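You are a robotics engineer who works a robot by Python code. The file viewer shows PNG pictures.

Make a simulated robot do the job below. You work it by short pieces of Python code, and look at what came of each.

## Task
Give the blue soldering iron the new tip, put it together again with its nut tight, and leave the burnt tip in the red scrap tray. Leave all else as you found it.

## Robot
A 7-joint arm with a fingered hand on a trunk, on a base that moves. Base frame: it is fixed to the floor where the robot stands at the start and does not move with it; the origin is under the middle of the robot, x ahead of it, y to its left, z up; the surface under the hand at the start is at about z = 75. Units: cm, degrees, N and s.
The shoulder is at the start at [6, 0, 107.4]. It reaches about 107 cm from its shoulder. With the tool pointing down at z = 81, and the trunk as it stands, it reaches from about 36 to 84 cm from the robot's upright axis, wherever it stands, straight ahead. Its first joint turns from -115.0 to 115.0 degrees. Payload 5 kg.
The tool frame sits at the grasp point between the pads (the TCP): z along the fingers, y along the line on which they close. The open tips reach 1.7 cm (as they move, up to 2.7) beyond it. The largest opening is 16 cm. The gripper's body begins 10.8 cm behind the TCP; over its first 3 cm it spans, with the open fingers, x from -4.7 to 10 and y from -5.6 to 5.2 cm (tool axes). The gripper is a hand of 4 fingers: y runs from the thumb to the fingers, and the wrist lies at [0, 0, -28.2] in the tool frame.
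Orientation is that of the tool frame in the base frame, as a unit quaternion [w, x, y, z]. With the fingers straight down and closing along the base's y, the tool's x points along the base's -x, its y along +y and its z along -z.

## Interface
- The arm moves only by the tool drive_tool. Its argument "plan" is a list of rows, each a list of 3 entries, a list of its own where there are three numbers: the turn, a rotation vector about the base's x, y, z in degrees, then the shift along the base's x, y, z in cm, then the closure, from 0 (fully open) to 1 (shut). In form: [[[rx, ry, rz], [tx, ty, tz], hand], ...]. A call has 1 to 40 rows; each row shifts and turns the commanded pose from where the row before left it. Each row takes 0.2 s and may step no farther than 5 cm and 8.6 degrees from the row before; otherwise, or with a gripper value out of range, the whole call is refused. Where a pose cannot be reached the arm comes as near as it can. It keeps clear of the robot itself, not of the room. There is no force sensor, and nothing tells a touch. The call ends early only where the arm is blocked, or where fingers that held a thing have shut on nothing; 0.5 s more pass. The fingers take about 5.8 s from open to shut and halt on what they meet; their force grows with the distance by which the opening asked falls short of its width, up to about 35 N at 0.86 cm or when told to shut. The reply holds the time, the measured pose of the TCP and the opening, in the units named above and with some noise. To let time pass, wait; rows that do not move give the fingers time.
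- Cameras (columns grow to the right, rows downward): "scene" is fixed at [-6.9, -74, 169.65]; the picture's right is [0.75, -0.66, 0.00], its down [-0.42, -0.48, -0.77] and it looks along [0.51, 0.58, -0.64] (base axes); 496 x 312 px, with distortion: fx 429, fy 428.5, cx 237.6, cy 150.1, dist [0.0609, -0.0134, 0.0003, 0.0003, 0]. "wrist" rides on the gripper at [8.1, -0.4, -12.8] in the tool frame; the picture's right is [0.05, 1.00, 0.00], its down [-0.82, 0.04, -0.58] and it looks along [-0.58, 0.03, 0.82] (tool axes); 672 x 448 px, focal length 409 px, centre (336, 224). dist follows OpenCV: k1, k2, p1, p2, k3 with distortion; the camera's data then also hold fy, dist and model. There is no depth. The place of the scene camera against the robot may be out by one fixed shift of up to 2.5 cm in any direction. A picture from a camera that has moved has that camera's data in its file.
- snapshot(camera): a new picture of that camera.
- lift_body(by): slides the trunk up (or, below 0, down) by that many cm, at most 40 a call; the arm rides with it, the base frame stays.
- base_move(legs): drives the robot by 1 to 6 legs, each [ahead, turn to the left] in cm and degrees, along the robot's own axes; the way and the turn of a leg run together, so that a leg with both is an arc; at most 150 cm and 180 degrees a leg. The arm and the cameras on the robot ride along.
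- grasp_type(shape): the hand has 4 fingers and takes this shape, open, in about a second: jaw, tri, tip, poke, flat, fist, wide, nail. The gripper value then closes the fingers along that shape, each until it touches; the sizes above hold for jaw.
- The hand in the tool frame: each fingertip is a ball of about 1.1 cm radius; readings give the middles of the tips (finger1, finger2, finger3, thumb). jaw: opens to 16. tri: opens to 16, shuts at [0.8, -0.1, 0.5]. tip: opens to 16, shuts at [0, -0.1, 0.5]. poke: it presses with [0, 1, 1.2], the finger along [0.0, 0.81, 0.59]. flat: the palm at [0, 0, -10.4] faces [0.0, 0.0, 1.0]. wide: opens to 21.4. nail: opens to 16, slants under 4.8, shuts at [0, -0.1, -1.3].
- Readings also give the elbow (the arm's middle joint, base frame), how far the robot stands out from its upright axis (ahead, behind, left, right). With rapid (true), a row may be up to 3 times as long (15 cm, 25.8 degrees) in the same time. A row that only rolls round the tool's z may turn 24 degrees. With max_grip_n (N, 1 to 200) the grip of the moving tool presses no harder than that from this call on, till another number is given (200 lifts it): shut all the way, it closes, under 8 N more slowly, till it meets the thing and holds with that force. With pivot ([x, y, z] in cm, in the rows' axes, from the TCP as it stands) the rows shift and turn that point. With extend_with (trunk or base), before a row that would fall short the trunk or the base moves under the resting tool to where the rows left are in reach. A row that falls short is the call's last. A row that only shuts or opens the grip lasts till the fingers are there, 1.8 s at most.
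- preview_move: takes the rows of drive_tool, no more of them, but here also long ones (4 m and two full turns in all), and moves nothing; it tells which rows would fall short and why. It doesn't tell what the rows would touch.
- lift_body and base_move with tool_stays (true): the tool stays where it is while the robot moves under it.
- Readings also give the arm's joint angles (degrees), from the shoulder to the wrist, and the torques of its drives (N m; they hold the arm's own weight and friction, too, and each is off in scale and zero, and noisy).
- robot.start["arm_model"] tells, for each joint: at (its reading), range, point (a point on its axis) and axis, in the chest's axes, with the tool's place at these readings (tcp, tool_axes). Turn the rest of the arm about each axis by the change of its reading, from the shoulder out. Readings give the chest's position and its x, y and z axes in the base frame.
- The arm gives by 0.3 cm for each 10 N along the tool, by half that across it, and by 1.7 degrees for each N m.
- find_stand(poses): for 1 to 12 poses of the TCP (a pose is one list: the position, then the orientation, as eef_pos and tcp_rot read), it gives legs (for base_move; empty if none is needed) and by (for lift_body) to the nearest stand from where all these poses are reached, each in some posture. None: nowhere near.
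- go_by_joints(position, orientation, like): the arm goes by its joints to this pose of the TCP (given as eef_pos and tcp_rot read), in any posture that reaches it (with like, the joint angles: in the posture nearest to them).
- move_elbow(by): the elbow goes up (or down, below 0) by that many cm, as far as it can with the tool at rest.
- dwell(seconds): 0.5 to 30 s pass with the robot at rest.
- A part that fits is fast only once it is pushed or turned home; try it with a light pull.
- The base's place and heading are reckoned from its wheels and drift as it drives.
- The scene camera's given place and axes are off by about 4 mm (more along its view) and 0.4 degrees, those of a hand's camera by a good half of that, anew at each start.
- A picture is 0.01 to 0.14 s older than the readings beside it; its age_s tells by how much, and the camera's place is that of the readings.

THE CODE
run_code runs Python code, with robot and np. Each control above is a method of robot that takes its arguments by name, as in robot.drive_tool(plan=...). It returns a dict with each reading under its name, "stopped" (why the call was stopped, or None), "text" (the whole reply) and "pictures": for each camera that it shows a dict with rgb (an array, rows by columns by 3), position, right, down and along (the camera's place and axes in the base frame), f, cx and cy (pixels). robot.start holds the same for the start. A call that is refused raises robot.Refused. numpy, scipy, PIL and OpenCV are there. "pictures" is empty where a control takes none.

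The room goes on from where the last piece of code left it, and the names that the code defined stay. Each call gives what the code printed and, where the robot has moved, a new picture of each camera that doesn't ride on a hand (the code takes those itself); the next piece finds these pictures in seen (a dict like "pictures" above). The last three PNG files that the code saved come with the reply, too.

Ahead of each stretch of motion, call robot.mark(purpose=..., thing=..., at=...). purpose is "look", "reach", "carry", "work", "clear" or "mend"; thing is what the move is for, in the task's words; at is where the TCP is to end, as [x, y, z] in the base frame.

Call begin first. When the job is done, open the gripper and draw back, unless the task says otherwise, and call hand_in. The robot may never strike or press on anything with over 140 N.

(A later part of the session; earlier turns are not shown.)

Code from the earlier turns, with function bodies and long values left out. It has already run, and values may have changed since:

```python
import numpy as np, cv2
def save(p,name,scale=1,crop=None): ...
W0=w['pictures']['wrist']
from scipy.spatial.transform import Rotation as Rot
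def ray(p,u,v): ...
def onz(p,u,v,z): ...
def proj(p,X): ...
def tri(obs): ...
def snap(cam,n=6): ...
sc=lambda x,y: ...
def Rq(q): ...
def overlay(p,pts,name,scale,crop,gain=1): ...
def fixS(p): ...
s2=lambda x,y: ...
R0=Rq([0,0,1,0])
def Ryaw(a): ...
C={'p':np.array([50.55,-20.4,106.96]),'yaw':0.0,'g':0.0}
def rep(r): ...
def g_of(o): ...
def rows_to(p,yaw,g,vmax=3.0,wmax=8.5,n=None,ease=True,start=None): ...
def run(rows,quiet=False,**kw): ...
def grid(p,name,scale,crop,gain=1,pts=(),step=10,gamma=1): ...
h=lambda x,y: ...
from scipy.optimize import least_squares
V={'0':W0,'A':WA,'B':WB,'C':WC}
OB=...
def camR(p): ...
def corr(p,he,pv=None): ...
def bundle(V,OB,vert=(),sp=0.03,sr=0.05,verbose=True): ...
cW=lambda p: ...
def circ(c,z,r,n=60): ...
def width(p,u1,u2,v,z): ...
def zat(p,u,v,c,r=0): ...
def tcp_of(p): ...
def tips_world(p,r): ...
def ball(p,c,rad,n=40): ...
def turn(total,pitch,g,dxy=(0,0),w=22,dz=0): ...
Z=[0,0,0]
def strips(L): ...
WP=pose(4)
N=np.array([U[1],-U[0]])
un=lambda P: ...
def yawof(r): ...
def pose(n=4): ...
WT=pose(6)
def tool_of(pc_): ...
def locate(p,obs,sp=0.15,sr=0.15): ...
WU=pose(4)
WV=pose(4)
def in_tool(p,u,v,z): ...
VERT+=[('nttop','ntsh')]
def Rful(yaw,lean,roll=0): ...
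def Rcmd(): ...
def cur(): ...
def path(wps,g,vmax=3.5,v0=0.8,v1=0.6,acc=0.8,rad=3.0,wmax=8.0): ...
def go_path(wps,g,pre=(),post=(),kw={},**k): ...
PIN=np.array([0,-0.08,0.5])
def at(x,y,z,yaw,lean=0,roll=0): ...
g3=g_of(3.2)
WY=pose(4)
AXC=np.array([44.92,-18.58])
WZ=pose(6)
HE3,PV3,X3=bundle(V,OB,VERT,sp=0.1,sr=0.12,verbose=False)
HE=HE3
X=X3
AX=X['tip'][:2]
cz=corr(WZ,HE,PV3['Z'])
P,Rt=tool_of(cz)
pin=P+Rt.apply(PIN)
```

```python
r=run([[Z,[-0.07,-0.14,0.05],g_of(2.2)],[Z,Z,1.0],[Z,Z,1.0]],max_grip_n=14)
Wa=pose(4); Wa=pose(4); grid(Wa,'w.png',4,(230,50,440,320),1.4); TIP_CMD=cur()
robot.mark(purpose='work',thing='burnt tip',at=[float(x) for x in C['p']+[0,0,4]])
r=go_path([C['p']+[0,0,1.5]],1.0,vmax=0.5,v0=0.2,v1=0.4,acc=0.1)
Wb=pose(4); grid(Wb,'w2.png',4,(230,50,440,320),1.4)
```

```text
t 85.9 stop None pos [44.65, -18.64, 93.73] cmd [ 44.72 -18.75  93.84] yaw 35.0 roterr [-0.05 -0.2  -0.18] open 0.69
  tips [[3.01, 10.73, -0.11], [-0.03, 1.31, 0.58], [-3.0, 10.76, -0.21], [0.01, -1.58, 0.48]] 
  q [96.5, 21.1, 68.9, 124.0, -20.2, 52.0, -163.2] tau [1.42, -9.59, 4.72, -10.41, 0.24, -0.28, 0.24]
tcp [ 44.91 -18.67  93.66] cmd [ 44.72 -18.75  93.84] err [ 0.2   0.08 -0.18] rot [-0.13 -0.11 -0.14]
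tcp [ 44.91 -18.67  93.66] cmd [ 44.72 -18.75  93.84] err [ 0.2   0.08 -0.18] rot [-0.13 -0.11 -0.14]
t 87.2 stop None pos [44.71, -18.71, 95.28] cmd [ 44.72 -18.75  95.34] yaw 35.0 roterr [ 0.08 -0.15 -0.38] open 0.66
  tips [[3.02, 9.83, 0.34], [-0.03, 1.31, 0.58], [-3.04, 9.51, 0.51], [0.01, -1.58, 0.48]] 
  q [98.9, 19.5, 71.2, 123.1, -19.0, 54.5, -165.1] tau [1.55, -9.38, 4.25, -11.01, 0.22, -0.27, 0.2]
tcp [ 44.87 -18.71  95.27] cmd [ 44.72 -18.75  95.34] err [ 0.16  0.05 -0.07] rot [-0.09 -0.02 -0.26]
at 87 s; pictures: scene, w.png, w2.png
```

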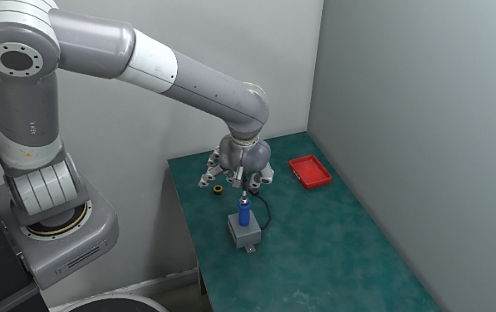

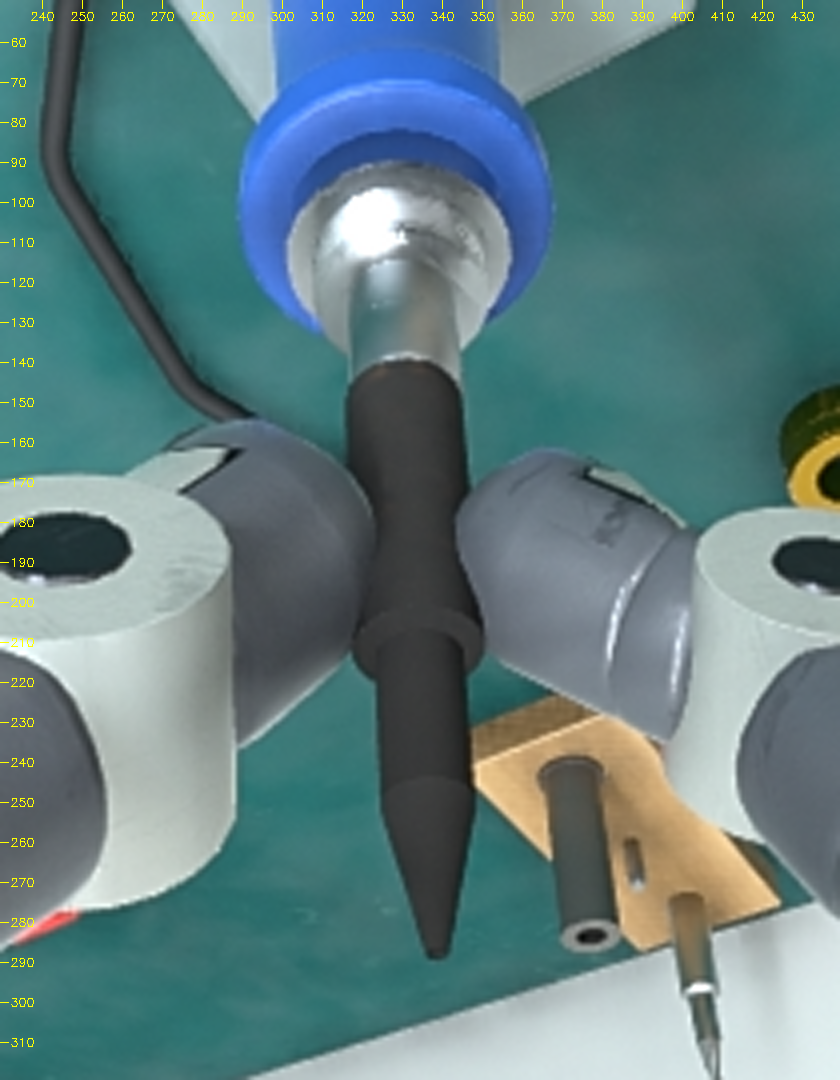

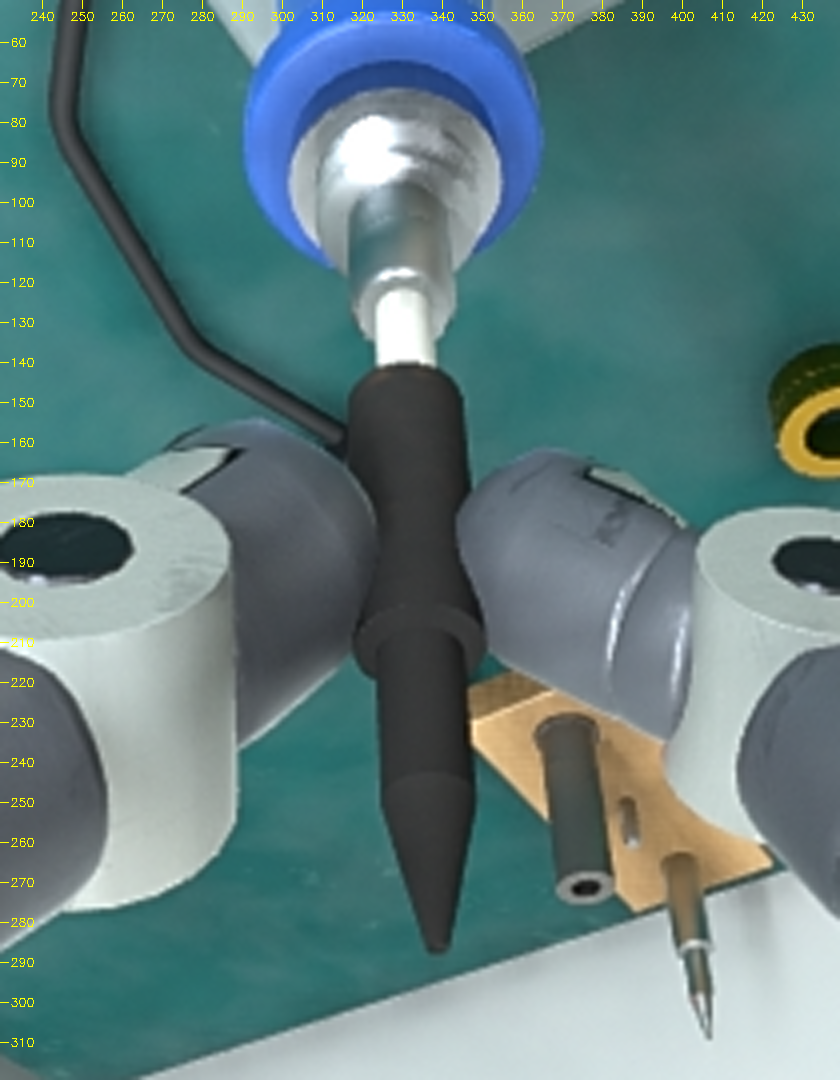

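```python
r=go_path([np.r_[C['p']+[0.0,0.0,2.6],30]],1.0,vmax=1.0,v0=0.4,v1=0.6,acc=0.2)
Wc=pose(6); grid(Wc,'w2.png',4,(230,30,440,320),1.2)
TC=np.mean([onz(cW(W0),u/2,v/2,77.4) for u,v in [(686,418),(856,483),(793,572),(639,523)]],0); print(TC,un(TC))
for yaw,lean in [(45,-20),(55,-20),(40,-25),(45,45)]:
    tgt=at(TC[0]-1.0,TC[1]-1.0,79,yaw,lean,3.5)
    rows,Q=path([np.r_[C['p']+[0,0,3.5],30],np.r_[tgt[:2],92,yaw,lean],tgt],1.0,rad=[2,8])
    print(yaw,lean,len(rows),robot.preview_move(plan=rows)['text'])
```

```text
t 88.4 stop None pos [44.9, -18.86, 97.93] cmd [ 44.72 -18.75  97.94] yaw 30.0 roterr [-0.08 -0.12 -0.08] open 0.66
  tips [[3.02, 9.83, 0.34], [-0.03, 1.31, 0.58], [-3.04, 9.51, 0.51], [0.01, -1.58, 0.48]] 
  q [103.9, 14.8, 75.1, 122.4, -14.7, 57.1, -165.0] tau [0.91, -6.14, 3.29, -11.24, 0.25, -0.09, 0.2]
tcp [ 44.92 -18.79  97.87] cmd [ 44.72 -18.75  97.94] err [ 0.21 -0.04 -0.07] rot [-0.09 -0.19  0.03]
[ 77.01 -13.97  77.4 ] [-8.98 19.01]
45 -20 16 would fall short: row 12 (row 12: joint 7 at its end (1 is at the shoulder); short by 3.2 cm and 2.0 degrees; another posture of the arm reaches the last pose; with extend_with the robot looks for a place from which the rows are in reach)
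fingertips at the last pose, as now bent (base frame): [[67.1, -9.9, 80.7], [75.0, -13.9, 79.0], [71.2, -6.1, 78.6], [77.1, -15.9, 79.0]]
55 -20 16 would fall short: row 11, 12 (row 11: joint 7 at its end (1 is at the shoulder); short by 1.4 cm and 2.0 degrees; another posture of the arm reaches the last pose; with extend_with the robot looks for a place from which the rows are in reach)
fingertips at the last pose, as now bent (base frame): [[66.4, -11.5, 80.7], [74.8, -14.1, 79.0], [69.7, -7.0, 78.6], [77.3, -15.7, 79.0]]
40 -25 16 would fall short: row 11, 12 (row 11: joint 7 at its end (1 is at the shoulder); short by 1.6 cm and 2.0 degrees; no clear posture reaches the last pose from here; it does with the base 10.0 cm ahead and 0.0 to the left; it does with the tool turned by [-20.0, -18.0, 13.0] degrees about the base axes; with extend_with the robot looks for a place from which the rows are in reach)
fingertips at the last pose, as now bent (base frame): [[67.7, -9.1, 80.9], [75.1, -13.8, 79.0], [71.9, -5.7, 78.3], [77.0, -16.0, 79.0]]
45 45 16 every row is in reach
fingertips at the last pose, as now bent (base frame): [[67.4, -9.3, 77.6], [75.1, -13.8, 79.1], [70.9, -6.7, 81.8], [77.0, -16.0, 79.0]]
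at 88 s; pictures: scene, w2.png
```

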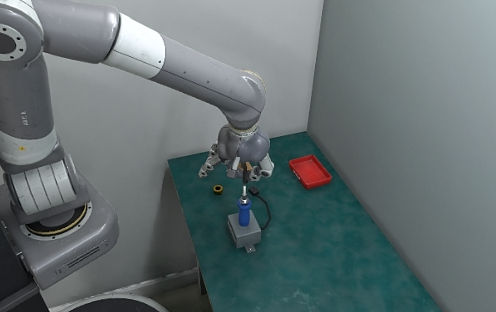

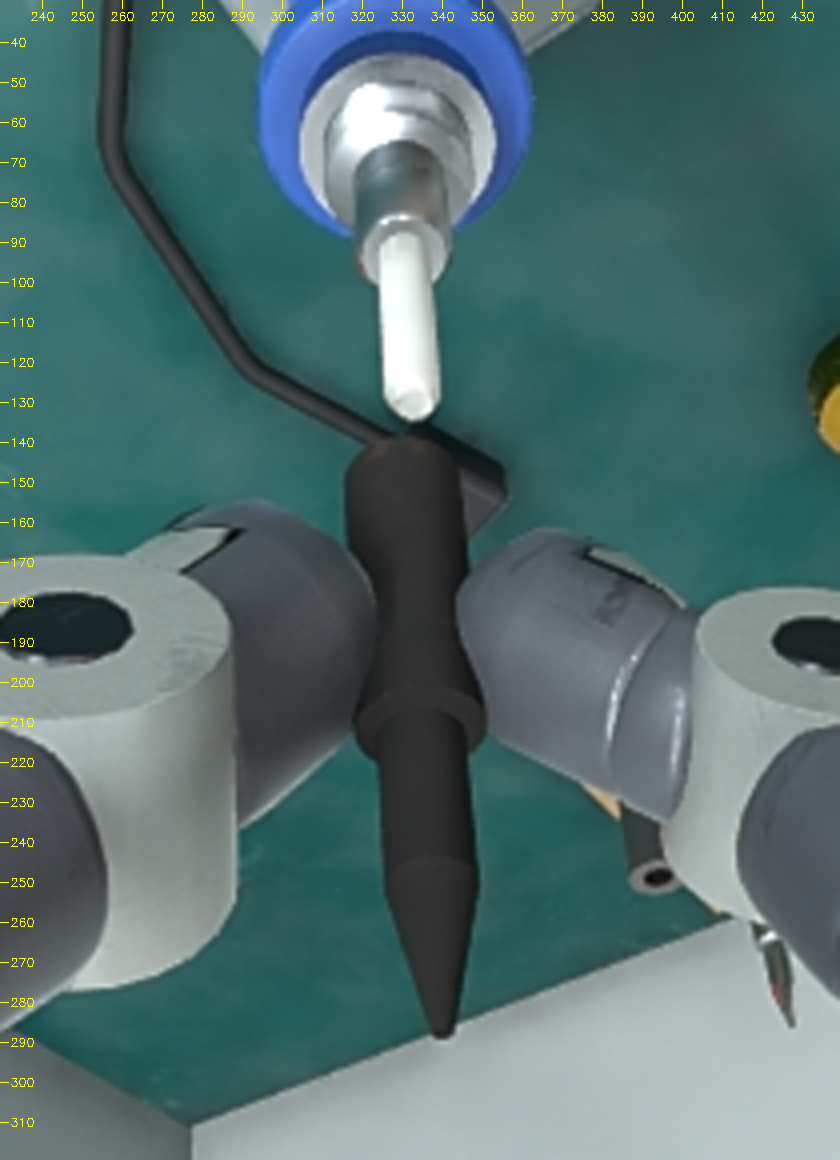

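```python
dirv=np.array([np.cos(np.radians(50)),np.sin(np.radians(50))])
pp=TC[:2]+1.7*dirv-0.3*N
tgt=at(*pp,78.5,50,38,3.5); print(tgt)
robot.mark(purpose='carry',thing='burnt tip',at=[float(x) for x in tgt[:3]])
r=go_path([np.r_[C['p']+[1,0.2,2.0],30],np.r_[tgt[:2]-[1,0.5],93,48,34],tgt],1.0,rad=[1.5,10],acc=0.45,v0=0.7,v1=0.35)
Wd=pose(4); save(Wd,'w.png',2)
```

```text
[ 77.59 -12.76  78.9   50.    38.     3.5 ]
t 92.5 stop None pos [77.63, -12.53, 78.85] cmd [ 77.59 -12.76  78.9 ] yaw 50.0 roterr [-0.03  0.25 -0.15] open 0.66
  tips [[3.02, 9.83, 0.34], [-0.03, 1.31, 0.58], [-3.04, 9.51, 0.51], [0.01, -1.58, 0.48]] 
  q [53.7, 74.0, 57.1, 73.0, -36.7, 51.4, -167.6] tau [1.54, -30.17, 13.08, -5.54, 0.78, -0.39, 0.3]
tcp [ 77.83 -12.56  78.87] cmd [ 77.59 -12.76  78.9 ] err [ 0.24  0.2  -0.02] rot [ 0.04  0.25 -0.23]
at 92 s; pictures: scene, w.png
```

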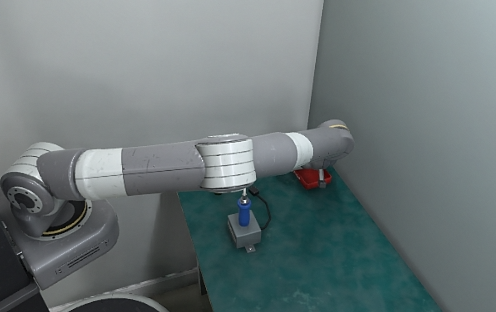

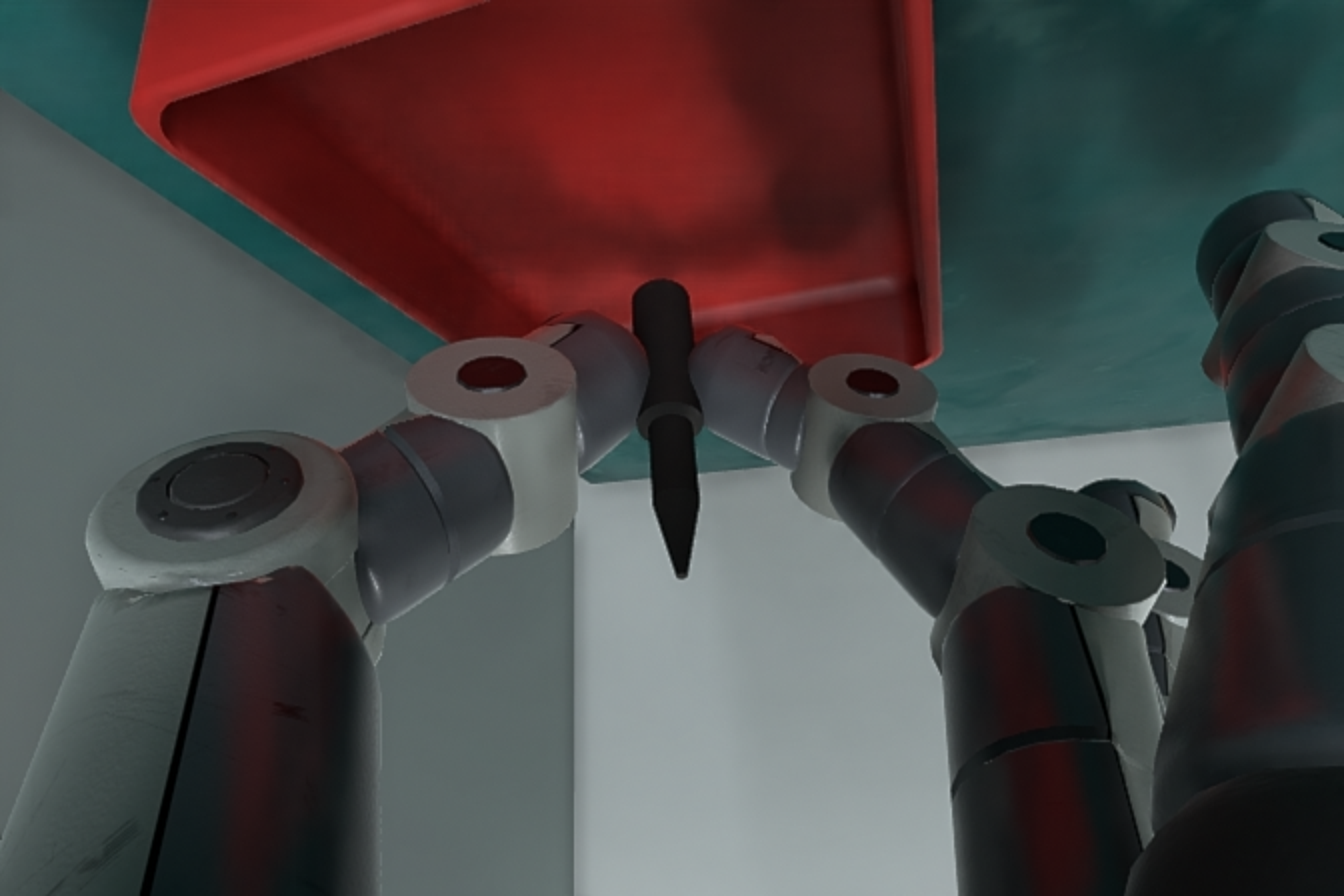

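```python
print(r['elbow'],r['chest position'])
g28=g_of(2.8)
r=run([[Z,[0,0,-0.3],1.0],[Z,[0,0,-0.2],1.0]])
robot.mark(purpose='clear',thing='burnt tip',at=[float(x) for x in C['p']])
r=run([[Z,Z,g28],[Z,Z,g28],[Z,Z,g28]])
We=pose(3); We=pose(3); save(We,'w.png',2)
NT=X['ntb'][:2]-[0.1,0.08]
t3=at(*NT,78.95,75,15,3.5); t3u=at(*NT,86.5,75,15,3.5)
rows,Q=path([np.r_[C['p']+[-1,0,8],52,32],t3u+[0,0,1.5,0,0,0],t3u],g28,rad=[5,1.5])
print(robot.preview_move(plan=rows))
```

```text
[30.83, -28.49, 116.21] [-0.09, -0.11, 107.32]
t 93.3 stop None pos [77.71, -12.58, 78.38] cmd [ 77.59 -12.76  78.4 ] yaw 50.0 roterr [-0.03  0.25 -0.15] open 0.66
  tips [[3.02, 9.83, 0.34], [-0.03, 1.31, 0.58], [-3.04, 9.51, 0.51], [0.01, -1.58, 0.48]] 
  q [53.6, 74.4, 56.9, 72.9, -36.8, 51.1, -167.7] tau [0.91, -29.0, 12.57, -6.21, 0.69, -0.27, 0.24]
t 95.0 stop None pos [77.72, -12.59, 78.37] cmd [ 77.59 -12.76  78.4 ] yaw 50.0 roterr [-0.03  0.25 -0.15] open 2.74
  tips [[3.03, 12.32, -1.42], [0.0, 2.5, 0.74], [-2.96, 12.52, -1.5], [0.01, -2.64, 0.4]] 
  q [53.6, 74.5, 56.9, 72.8, -36.8, 51.1, -167.7] tau [1.52, -29.56, 12.34, -5.81, 0.77, -0.26, 0.29]
tcp [ 77.78 -12.47  78.49] cmd [ 77.59 -12.76  78.4 ] err [0.19 0.28 0.09] rot [ 0.02  0.24 -0.19]
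tcp [ 77.78 -12.47  78.49] cmd [ 77.59 -12.76  78.4 ] err [0.19 0.28 0.09] rot [ 0.02  0.24 -0.19]
{'stopped': None, 'text': 'every row is in reach\nfingertips at the last pose, as now bent (base frame): [[52.6, 8.7, 88.4], [62.9, 9.5, 86.5], [54.1, 14.3, 90.0], [67.9, 8.1, 86.5]]', 'every row is in reach': '', 'fingertips at the last pose, as now bent (base frame)': [[52.6, 8.7, 88.4], [62.9, 9.5, 86.5], [54.1, 14.3, 90.0], [67.9, 8.1, 86.5]], 'pictures': {}}
at 95 s; pictures: scene, w.png
```

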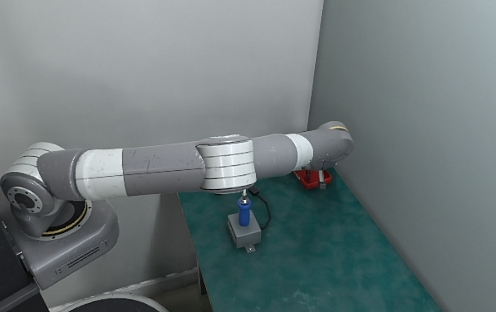

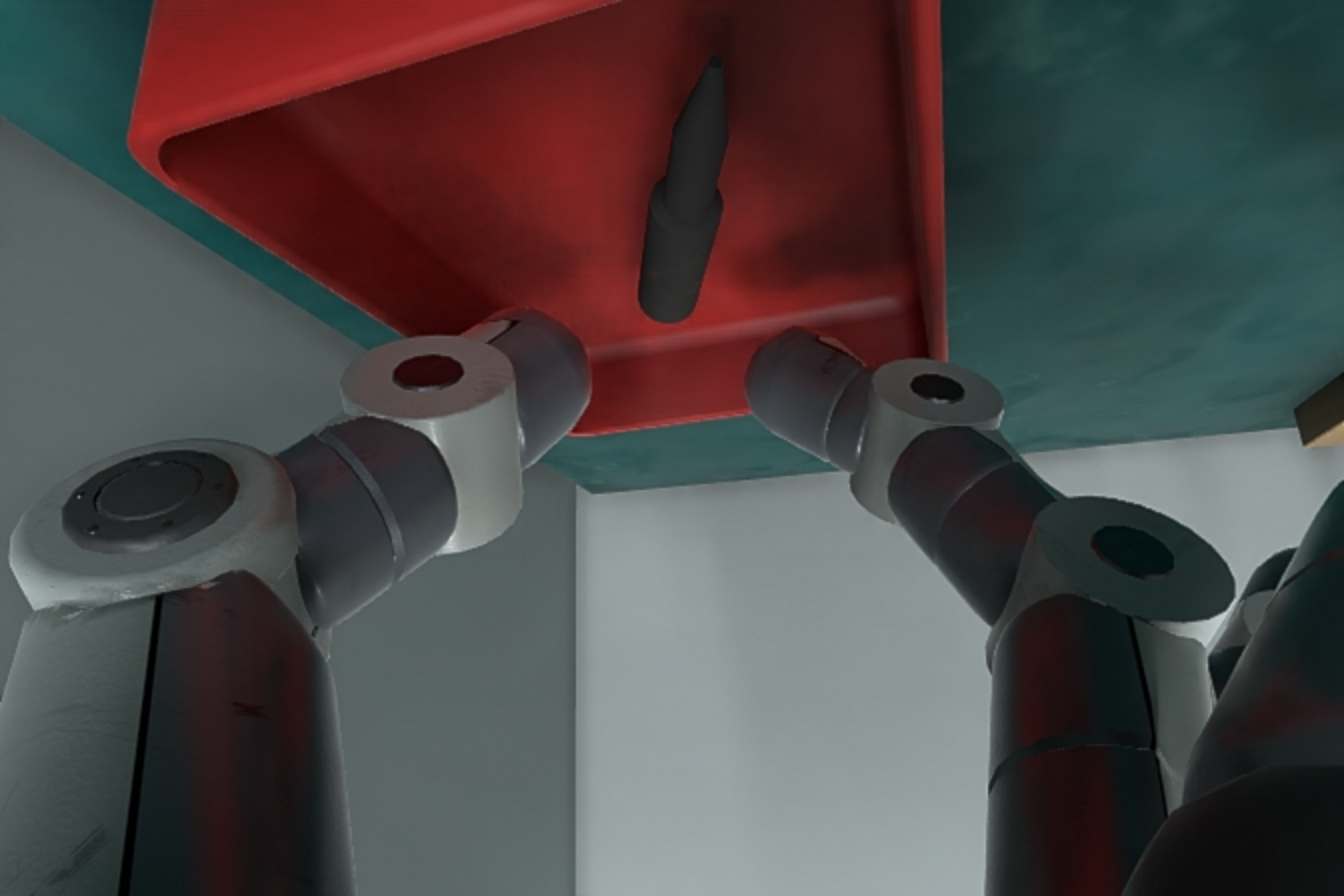

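```python
NT=X['ntb'][:2]-[0.15,0.12]
t3=at(*NT,79.0,72,15,3.5)
robot.mark(purpose='reach',thing='new tip',at=[float(x) for x in t3[:3]])
r=go_path([np.r_[C['p']+[-1,0,9],52,30],t3+[0,0,8.5,0,0,0],t3],g28,rad=[5,2.5],acc=0.45,v0=0.7,v1=0.35)
print(r['elbow'])
Wf=pose(6); save(Wf,'w.png',2); grid(cW(Wf),'w2.png',4,(230,50,440,320),1.4,pts=[X[k] for k in('ntb','ntsh','nttop','peg2','peg2b','bd3','bd4')])
```

```text
t 98.9 stop None pos [65.29, 8.49, 79.48] cmd [65.27  8.53 79.49] yaw 72.0 roterr [ 0.07 -0.1  -0.19] open 2.75
  tips [[2.98, 12.39, -1.46], [0.0, 2.5, 0.74], [-2.96, 12.52, -1.5], [0.01, -2.64, 0.4]] 
  q [33.7, 55.7, 50.3, 94.8, -48.7, 53.5, -150.3] tau [0.72, -24.06, 9.39, -7.14, 0.21, -0.35, 0.25]
[35.35, -15.78, 127.42]
tcp [65.51  8.81 79.52] cmd [65.27  8.53 79.49] err [0.24 0.29 0.04] rot [ 0.13 -0.06 -0.19]
at 99 s; pictures: scene, w.png, w2.png
```

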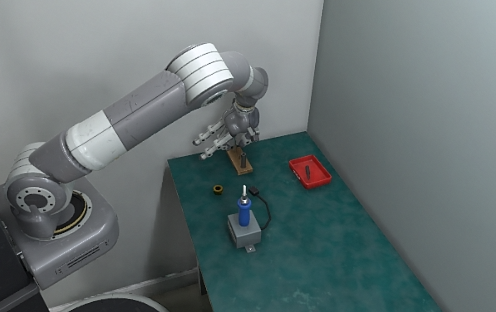

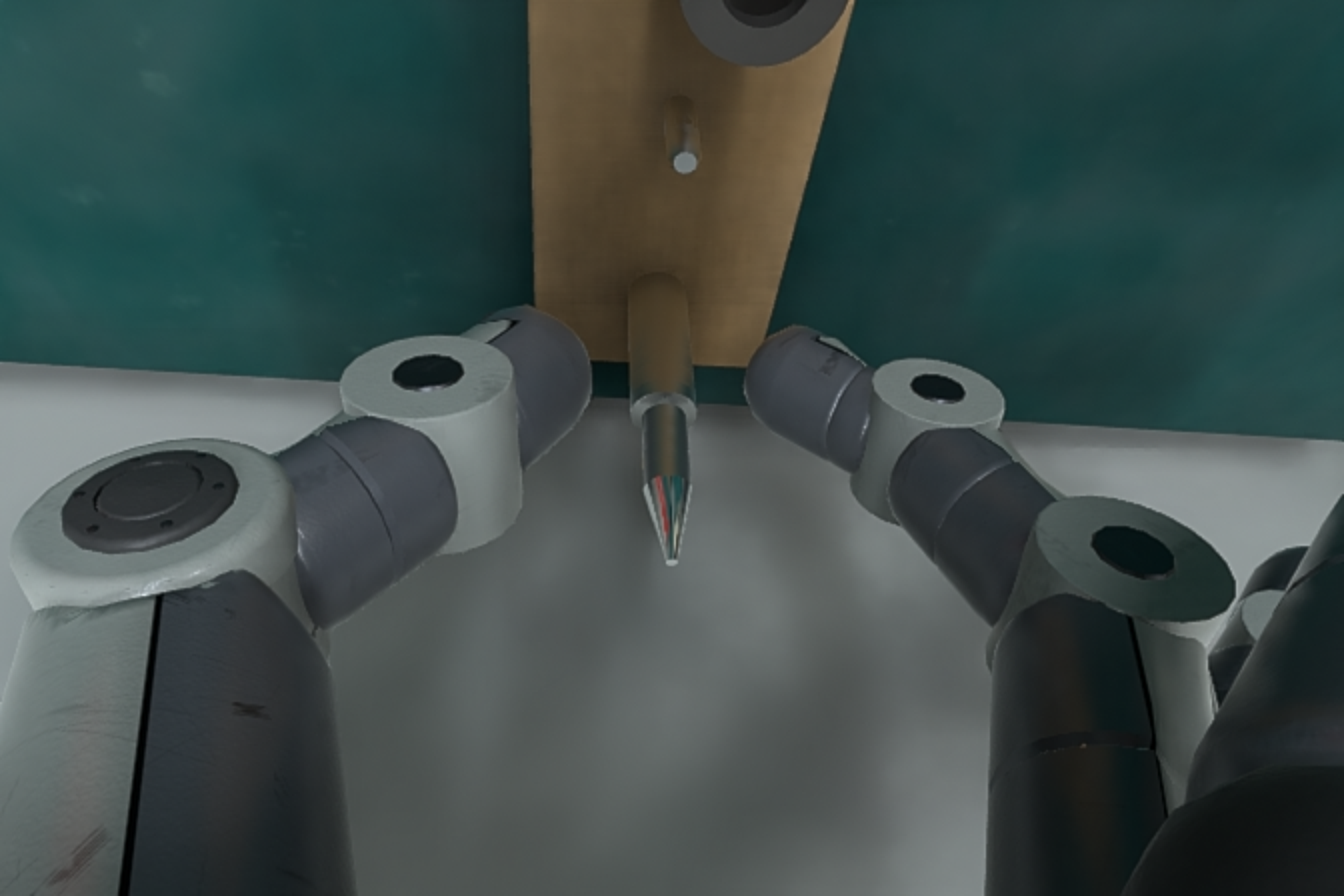

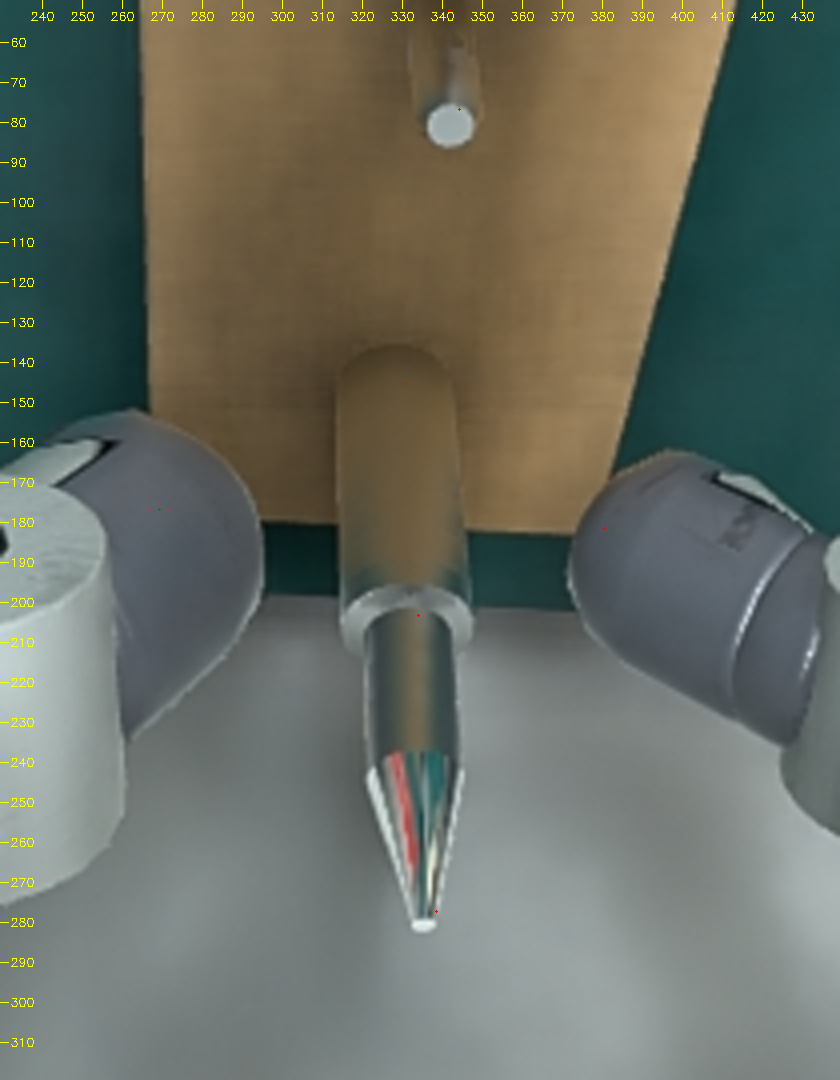

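```python
c,P,Rt=locate(Wf,[(X['ntsh'],331.3,205.9,.5),(X['nttop'],335.3,280.8,.5),(X['peg2'],342,80.9,.7),(X['ntb'],328.4,146.3,1)])
print('pinch',P+Rt.apply(PIN),'tip',X['ntsh'], 'diff',X['ntsh']-(P+Rt.apply(PIN)))
c,P,Rt=locate(Wa,[(X['tip'],338.5,288,.5),(np.r_[AX,94.33],334.2,211.3,.5),(X['bd3'],424.5,275.3,.7),(X['peg2'],389,270.5,.7)])
print('burnt: diff',np.r_[AX,94.33]-(P+Rt.apply(PIN)))
```

```text
pv [-0.11 -0.05 -0.07  0.03 -0.05  0.07] res [ 0.33  0.7   0.29 -0.58 -0.72 -0.9  -0.01  1.41] tcp [65.4   8.77 79.46]
pinch [65.49  8.88 78.97] tip [65.51  8.75 79.96] diff [ 0.02 -0.13  0.99]
  pv [-0.03  0.08 -0.05  0.16 -0.13 -0.02] res [ 0.06 -0.39  0.02  0.19  0.44  0.4  -0.48  0.76] tcp [ 44.9  -18.57  93.65]
burnt: diff [-0.06  0.    1.17]
at 99 s; pictures: none, as the robot has not moved
```

```python
r=run([[Z,[0.03,-0.08,-0.1],g_of(2.2)],[Z,Z,1.0],[Z,Z,1.0]],max_grip_n=14)
Wg=pose(4); Wg=pose(4); grid(Wg,'w.png',4,(230,50,440,320),1.4)
```

```text
t 101.0 stop None pos [65.37, 8.65, 79.38] cmd [65.3   8.45 79.39] yaw 72.0 roterr [ 0.07 -0.1  -0.19] open 0.82
  tips [[3.03, 10.41, -0.08], [-0.01, 1.17, 0.61], [-2.99, 10.68, -0.16], [0.02, -1.7, 0.31]] 
  q [33.7, 55.7, 50.3, 94.9, -48.8, 53.3, -150.2] tau [1.1, -24.89, 10.3, -7.41, 0.32, -0.31, 0.21]
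tcp [65.39  8.67 79.36] cmd [65.3   8.45 79.39] err [ 0.09  0.22 -0.03] rot [ 0.07 -0.16 -0.14]
tcp [65.39  8.67 79.36] cmd [65.3   8.45 79.39] err [ 0.09  0.22 -0.03] rot [ 0.07 -0.16 -0.14]
at 101 s; pictures: scene, w.png
```

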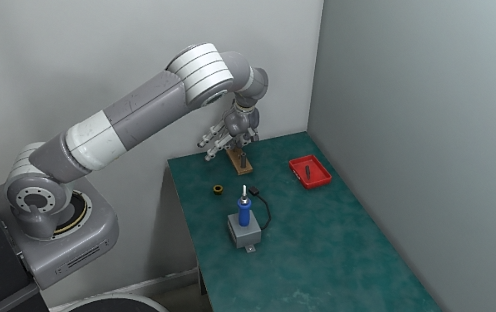

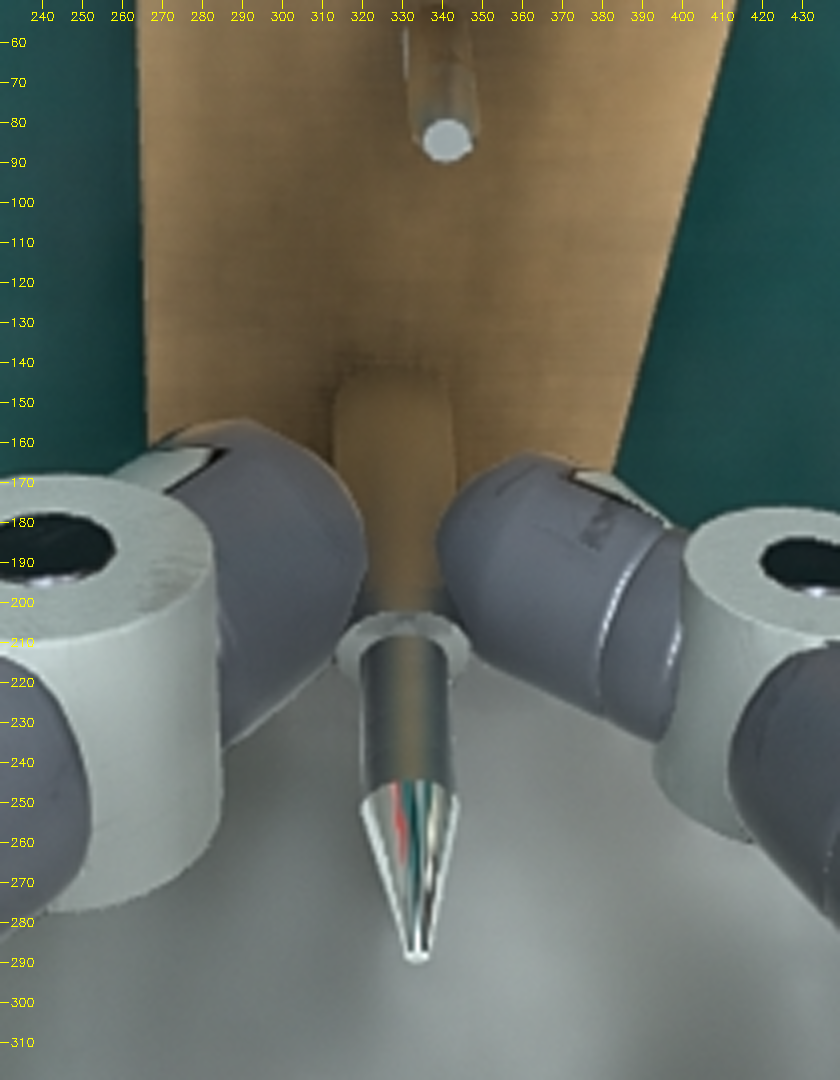

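```python
th=at(44.86,-18.66,97.15,15,15,3.5); print(th)
robot.mark(purpose='carry',thing='new tip',at=[float(th[0]),float(th[1]),93.8])
r=go_path([np.r_[C['p']+[0,0,13],68],th+[0,0,3,0,0,0],th],1.0,rad=[9.5,1.5],acc=0.35,v0=0.3,v1=0.35)
print(r['elbow'])
Wh=pose(8); grid(Wh,'w.png',4,(230,30,440,320),1.2)
Sh=fixS(snap('scene',8)); grid(Sh,'s.png',12,(210,145,285,220),1.5)
```

```text
[ 44.72 -18.64  97.64  15.    15.     3.5 ]
t 105.9 stop None pos [44.71, -18.59, 97.55] cmd [ 44.72 -18.64  97.64] yaw 15.0 roterr [-0.1   0.04 -0.17] open 0.82
  tips [[2.96, 9.46, 0.38], [-0.01, 1.17, 0.61], [-2.96, 10.27, 0.26], [0.02, -1.7, 0.31]] 
  q [99.6, 5.4, 67.5, 125.8, -2.1, 52.6, -158.6] tau [1.92, -5.08, 1.38, -11.03, 0.36, -0.32, 0.23]
[8.6, -5.42, 145.64]
tcp [ 44.72 -18.41  97.56] cmd [ 44.72 -18.64  97.64] err [ 0.    0.24 -0.07] rot [ 0.02  0.08 -0.07]
at 106 s; pictures: scene, w.png, s.png
```

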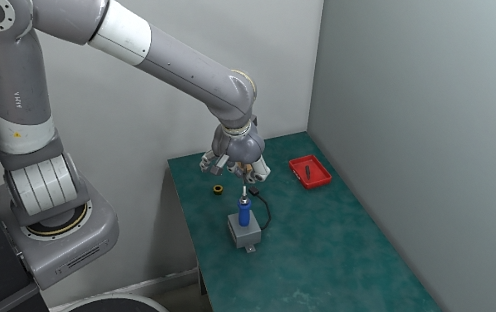

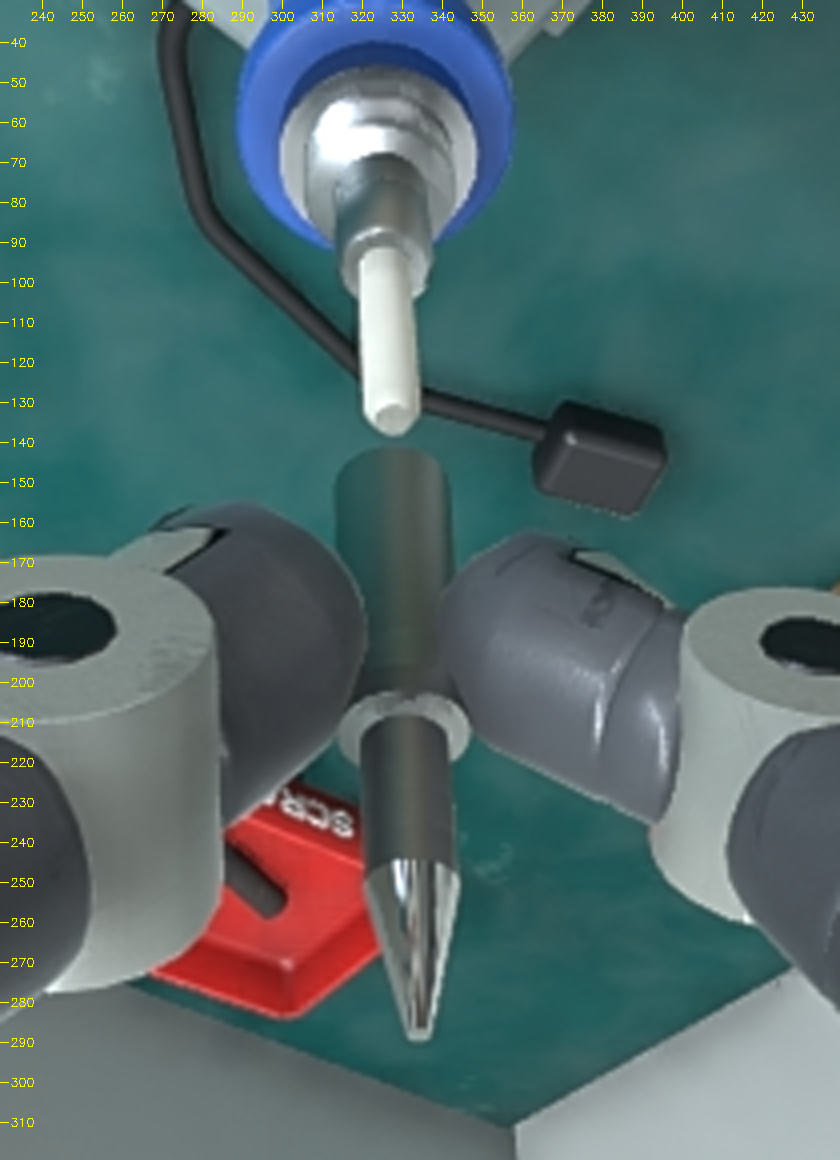

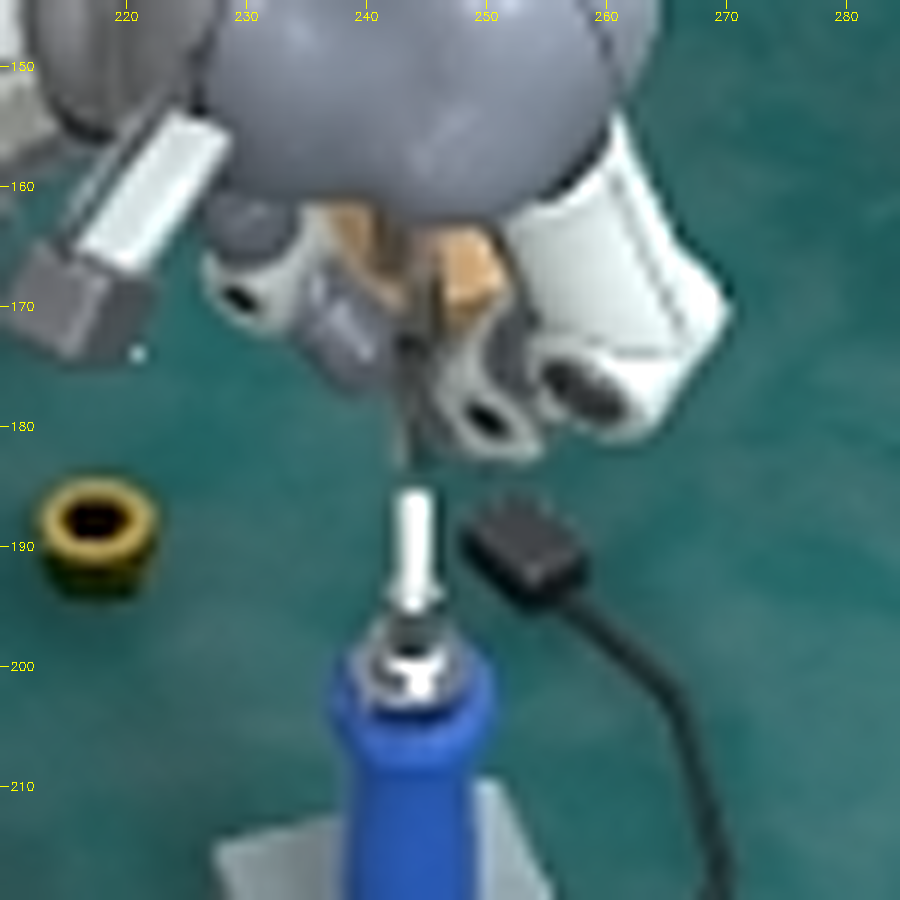

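```python
from scipy.ndimage import map_coordinates
def fit_collar(p,z0=88.4,r0=1.27,show=None,c0=None):
    c=cW(p); cen=np.array(AX if c0 is None else c0,float); rr=r0
    img=p['rgb']; B=(img[...,2]-img[...,0])   # blueness
    a0=np.arctan2(*(c['position'][:2]-cen)[::-1])
    for it in range(4):
        pts=[]
        for a in a0+np.radians(np.arange(-105,106,3)):
            rs=np.linspace(rr-.3,rr+.2,51) if it==0 else np.linspace(rr-.15,rr+.15,31)
            uv=np.array([proj(c,[cen[0]+s*np.cos(a),cen[1]+s*np.sin(a),z0]) for s in rs])
            b=map_coordinates(B,[uv[:,1],uv[:,0]],order=1)
            lo,hi=b[:4].mean(),b[-4:].mean()
            if hi-lo<35: continue
            m=(lo+hi)/2; k=np.where((b[:-1]<m)&(b[1:]>=m))[0]
            if len(k)==0: continue
            k=k[-1]; s=rs[k]+(m-b[k])/(b[k+1]-b[k])*(rs[1]-rs[0]); pts.append(cen+s*np.array([np.cos(a),np.sin(a)]))
        pts=np.array(pts)
        s=least_squares(lambda x:np.linalg.norm(pts-x[:2],axis=1)-x[2],np.r_[cen,rr],loss='soft_l1',f_scale=0.01)
        cen,rr=s.x[:2],s.x[2]
    return np.r_[cen,z0],rr,len(pts),np.std(s.fun)
def axis_rel(p,R_true):
    cen,rr,n,sd=fit_collar(p); c=cW(p); Xc=c['position']+(cen-c['position'])*R_true/rr
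    P,Rt=tool_of(c); yaw=p['cmd']['yaw'] if 'cmd' in p else 45
    Rz=Rot.from_euler('z',-yaw,degrees=True)
    return Rz.apply(Xc-(P+Rt.apply(PIN))),Rz.apply(cen-(P+Rt.apply(PIN))),cen,round(rr,4),n,round(sd,3)
for nm,p in [('P',WP),('T',WT),('U',WU),('V',WV),('Z',WZ),('a',Wa),('b',Wb),('c',Wc),('h',Wh)]: print(nm,axis_rel(p,1.255))
```

```text
P (array([-0.01,  0.04, -5.27]), array([ 0.11,  0.05, -5.54]), array([ 45.11, -18.48,  88.4 ]), np.float64(1.2734), 71, np.float64(0.006))
T (array([ 0.15,  0.01, -4.75]), array([ 0.28,  0.01, -5.07]), array([ 45.03, -18.34,  88.4 ]), np.float64(1.2769), 71, np.float64(0.004))
U (array([-0.13,  0.07, -4.61]), array([ 0.05,  0.08, -5.02]), array([ 45.12, -18.41,  88.4 ]), np.float64(1.2839), 71, np.float64(0.006))
V (array([-0.09,  0.12, -8.58]), array([ 0.08,  0.13, -9.07]), array([ 45.04, -18.41,  88.4 ]), np.float64(1.2831), 71, np.float64(0.007))
Z (array([-0.18, -0.06, -4.5 ]), array([ 0.  , -0.04, -4.76]), array([ 45.1 , -18.41,  88.4 ]), np.float64(1.2765), 71, np.float64(0.005))
a (array([-0.03,  0.06, -4.57]), array([ 0.11,  0.07, -4.77]), array([ 45.1 , -18.52,  88.4 ]), np.float64(1.271), 71, np.float64(0.006))
b (array([ 0.01,  0.08, -6.08]), array([ 0.21,  0.1 , -6.38]), array([ 45.12, -18.48,  88.4 ]), np.float64(1.2772), 71, np.float64(0.006))
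c (array([-0.07,  0.17, -8.51]), array([ 0.19,  0.2 , -8.98]), array([ 45.13, -18.51,  88.4 ]), np.float64(1.2855), 71, np.float64(0.008))
h (array([-0.07, -0.04, -8.24]), array([ 0.18, -0.02, -8.68]), array([ 45.04, -18.4 ,  88.4 ]), np.float64(1.2836), 71, np.float64(0.009))
at 106 s; pictures: none, as the robot has not moved
```

```python
r=go_path([C['p']+[0,0,-0.9]],1.0,vmax=0.4,v0=0.3,v1=0.2,acc=0.1)
Wi=pose(8); grid(Wi,'w.png',6,(270,40,400,230),1.2); print(axis_rel(Wi,1.255))
```

```text
t 106.7 stop None pos [44.72, -18.55, 96.63] cmd [ 44.72 -18.64  96.74] yaw 15.0 roterr [-0.1   0.04 -0.17] open 0.82
  tips [[2.96, 9.46, 0.38], [-0.01, 1.17, 0.61], [-2.96, 10.27, 0.26], [0.02, -1.7, 0.31]] 
  q [98.1, 7.3, 66.7, 126.3, -3.8, 50.6, -156.2] tau [1.18, -6.04, 1.29, -10.81, 0.33, -0.32, 0.22]
tcp [ 44.91 -18.42  96.75] cmd [ 44.72 -18.64  96.74] err [0.19 0.23 0.02] rot [-0.01  0.01  0.01]
(array([-0.06, -0.  , -7.5 ]), array([ 0.16,  0.02, -7.87]), array([ 45.2 , -18.37,  88.4 ]), np.float64(1.2803), 71, np.float64(0.008))
at 107 s; pictures: scene, w.png
```

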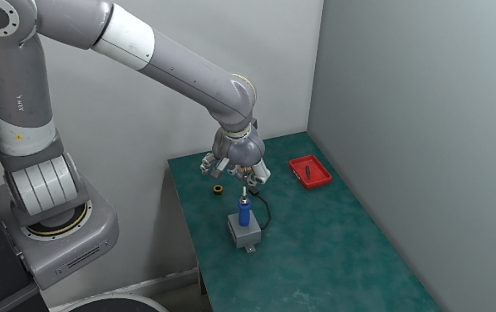

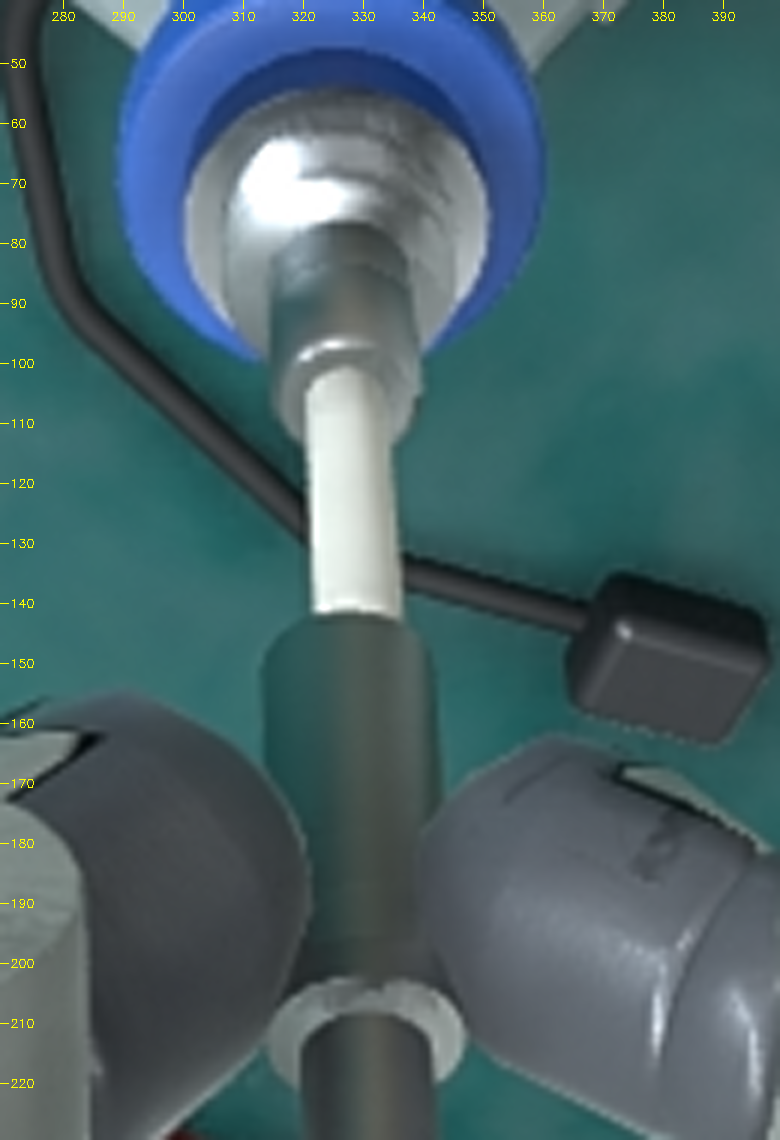

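```python
r=run([[Z,[-0.02,0.05,-0.1],1.0]]+[[Z,[0,0,-0.2],1.0]]*4)
Wj=pose(4); grid(Wj,'w.png',4,(230,30,440,320),1.2); print(axis_rel(Wj,1.255))
```

```text
t 108.1 stop None pos [44.64, -18.49, 95.8] cmd [ 44.7  -18.59  95.84] yaw 15.0 roterr [-0.1   0.04 -0.17] open 0.69
  tips [[3.03, 9.41, 0.45], [-0.01, 1.17, 0.61], [-2.96, 10.27, 0.26], [0.08, -1.64, 0.27]] 
  q [96.8, 8.7, 65.9, 126.9, -4.9, 48.8, -154.5] tau [1.24, -6.15, 1.91, -10.48, 0.27, -0.47, 0.24]
tcp [ 44.86 -18.4   95.77] cmd [ 44.7  -18.59  95.84] err [ 0.16  0.19 -0.07] rot [ 0.08  0.08 -0.07]
(array([-0.04, -0.04, -6.58]), array([ 0.15, -0.02, -6.88]), array([ 45.15, -18.4 ,  88.4 ]), np.float64(1.2764), 71, np.float64(0.008))
at 108 s; pictures: scene, w.png
```

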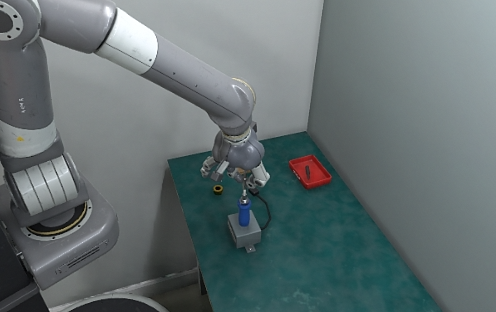

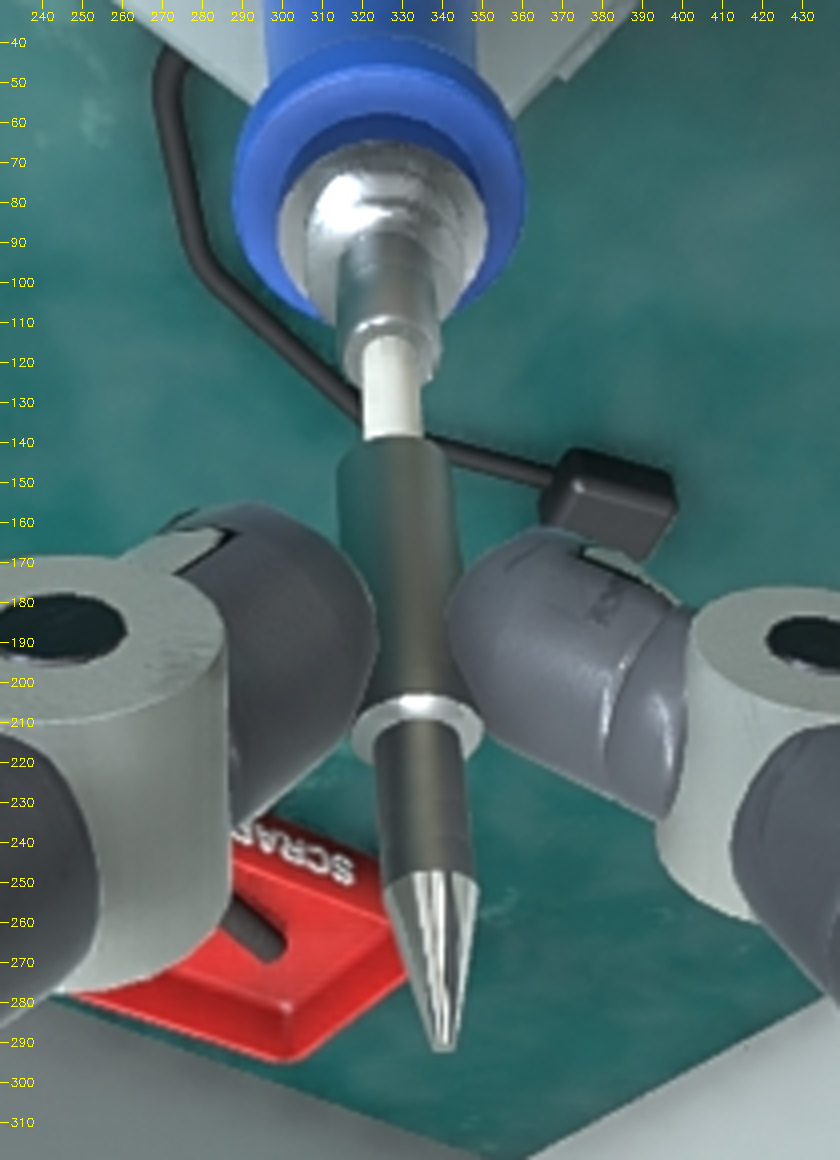

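```python
robot.mark(purpose='work',thing='new tip',at=[44.66,-18.67,93.6])
r=go_path([C['p']+[-0.04,-0.08,-0.6],C['p']+[-0.04,-0.08,-2.3]],1.0,vmax=0.45,v0=0.25,v1=0.15,acc=0.08,rad=0.3)
Wk=pose(4); grid(Wk,'w.png',4,(230,50,440,320),1.2); print(axis_rel(Wk,1.255))
```

```text
t 109.7 stop None pos [44.41, -18.57, 93.76] cmd [ 44.66 -18.67  93.54] yaw 15.0 roterr [-0.1   0.04 -0.17] open 0.71
  tips [[3.03, 9.41, 0.45], [-0.01, 1.17, 0.61], [-2.96, 10.27, 0.26], [0.08, -1.64, 0.27]] 
  q [93.6, 12.1, 63.3, 128.3, -7.7, 44.6, -150.6] tau [0.48, -6.6, 1.92, -9.3, 0.07, -0.74, 0.24]
tcp [ 44.77 -18.53  93.75] cmd [ 44.66 -18.67  93.54] err [0.11 0.14 0.21] rot [-0.03 -0.01 -0.01]
(array([ 0.13,  0.02, -4.56]), array([ 0.34,  0.04, -4.86]), array([ 45.23, -18.42,  88.4 ]), np.float64(1.2792), 71, np.float64(0.007))
at 110 s; pictures: scene, w.png
```

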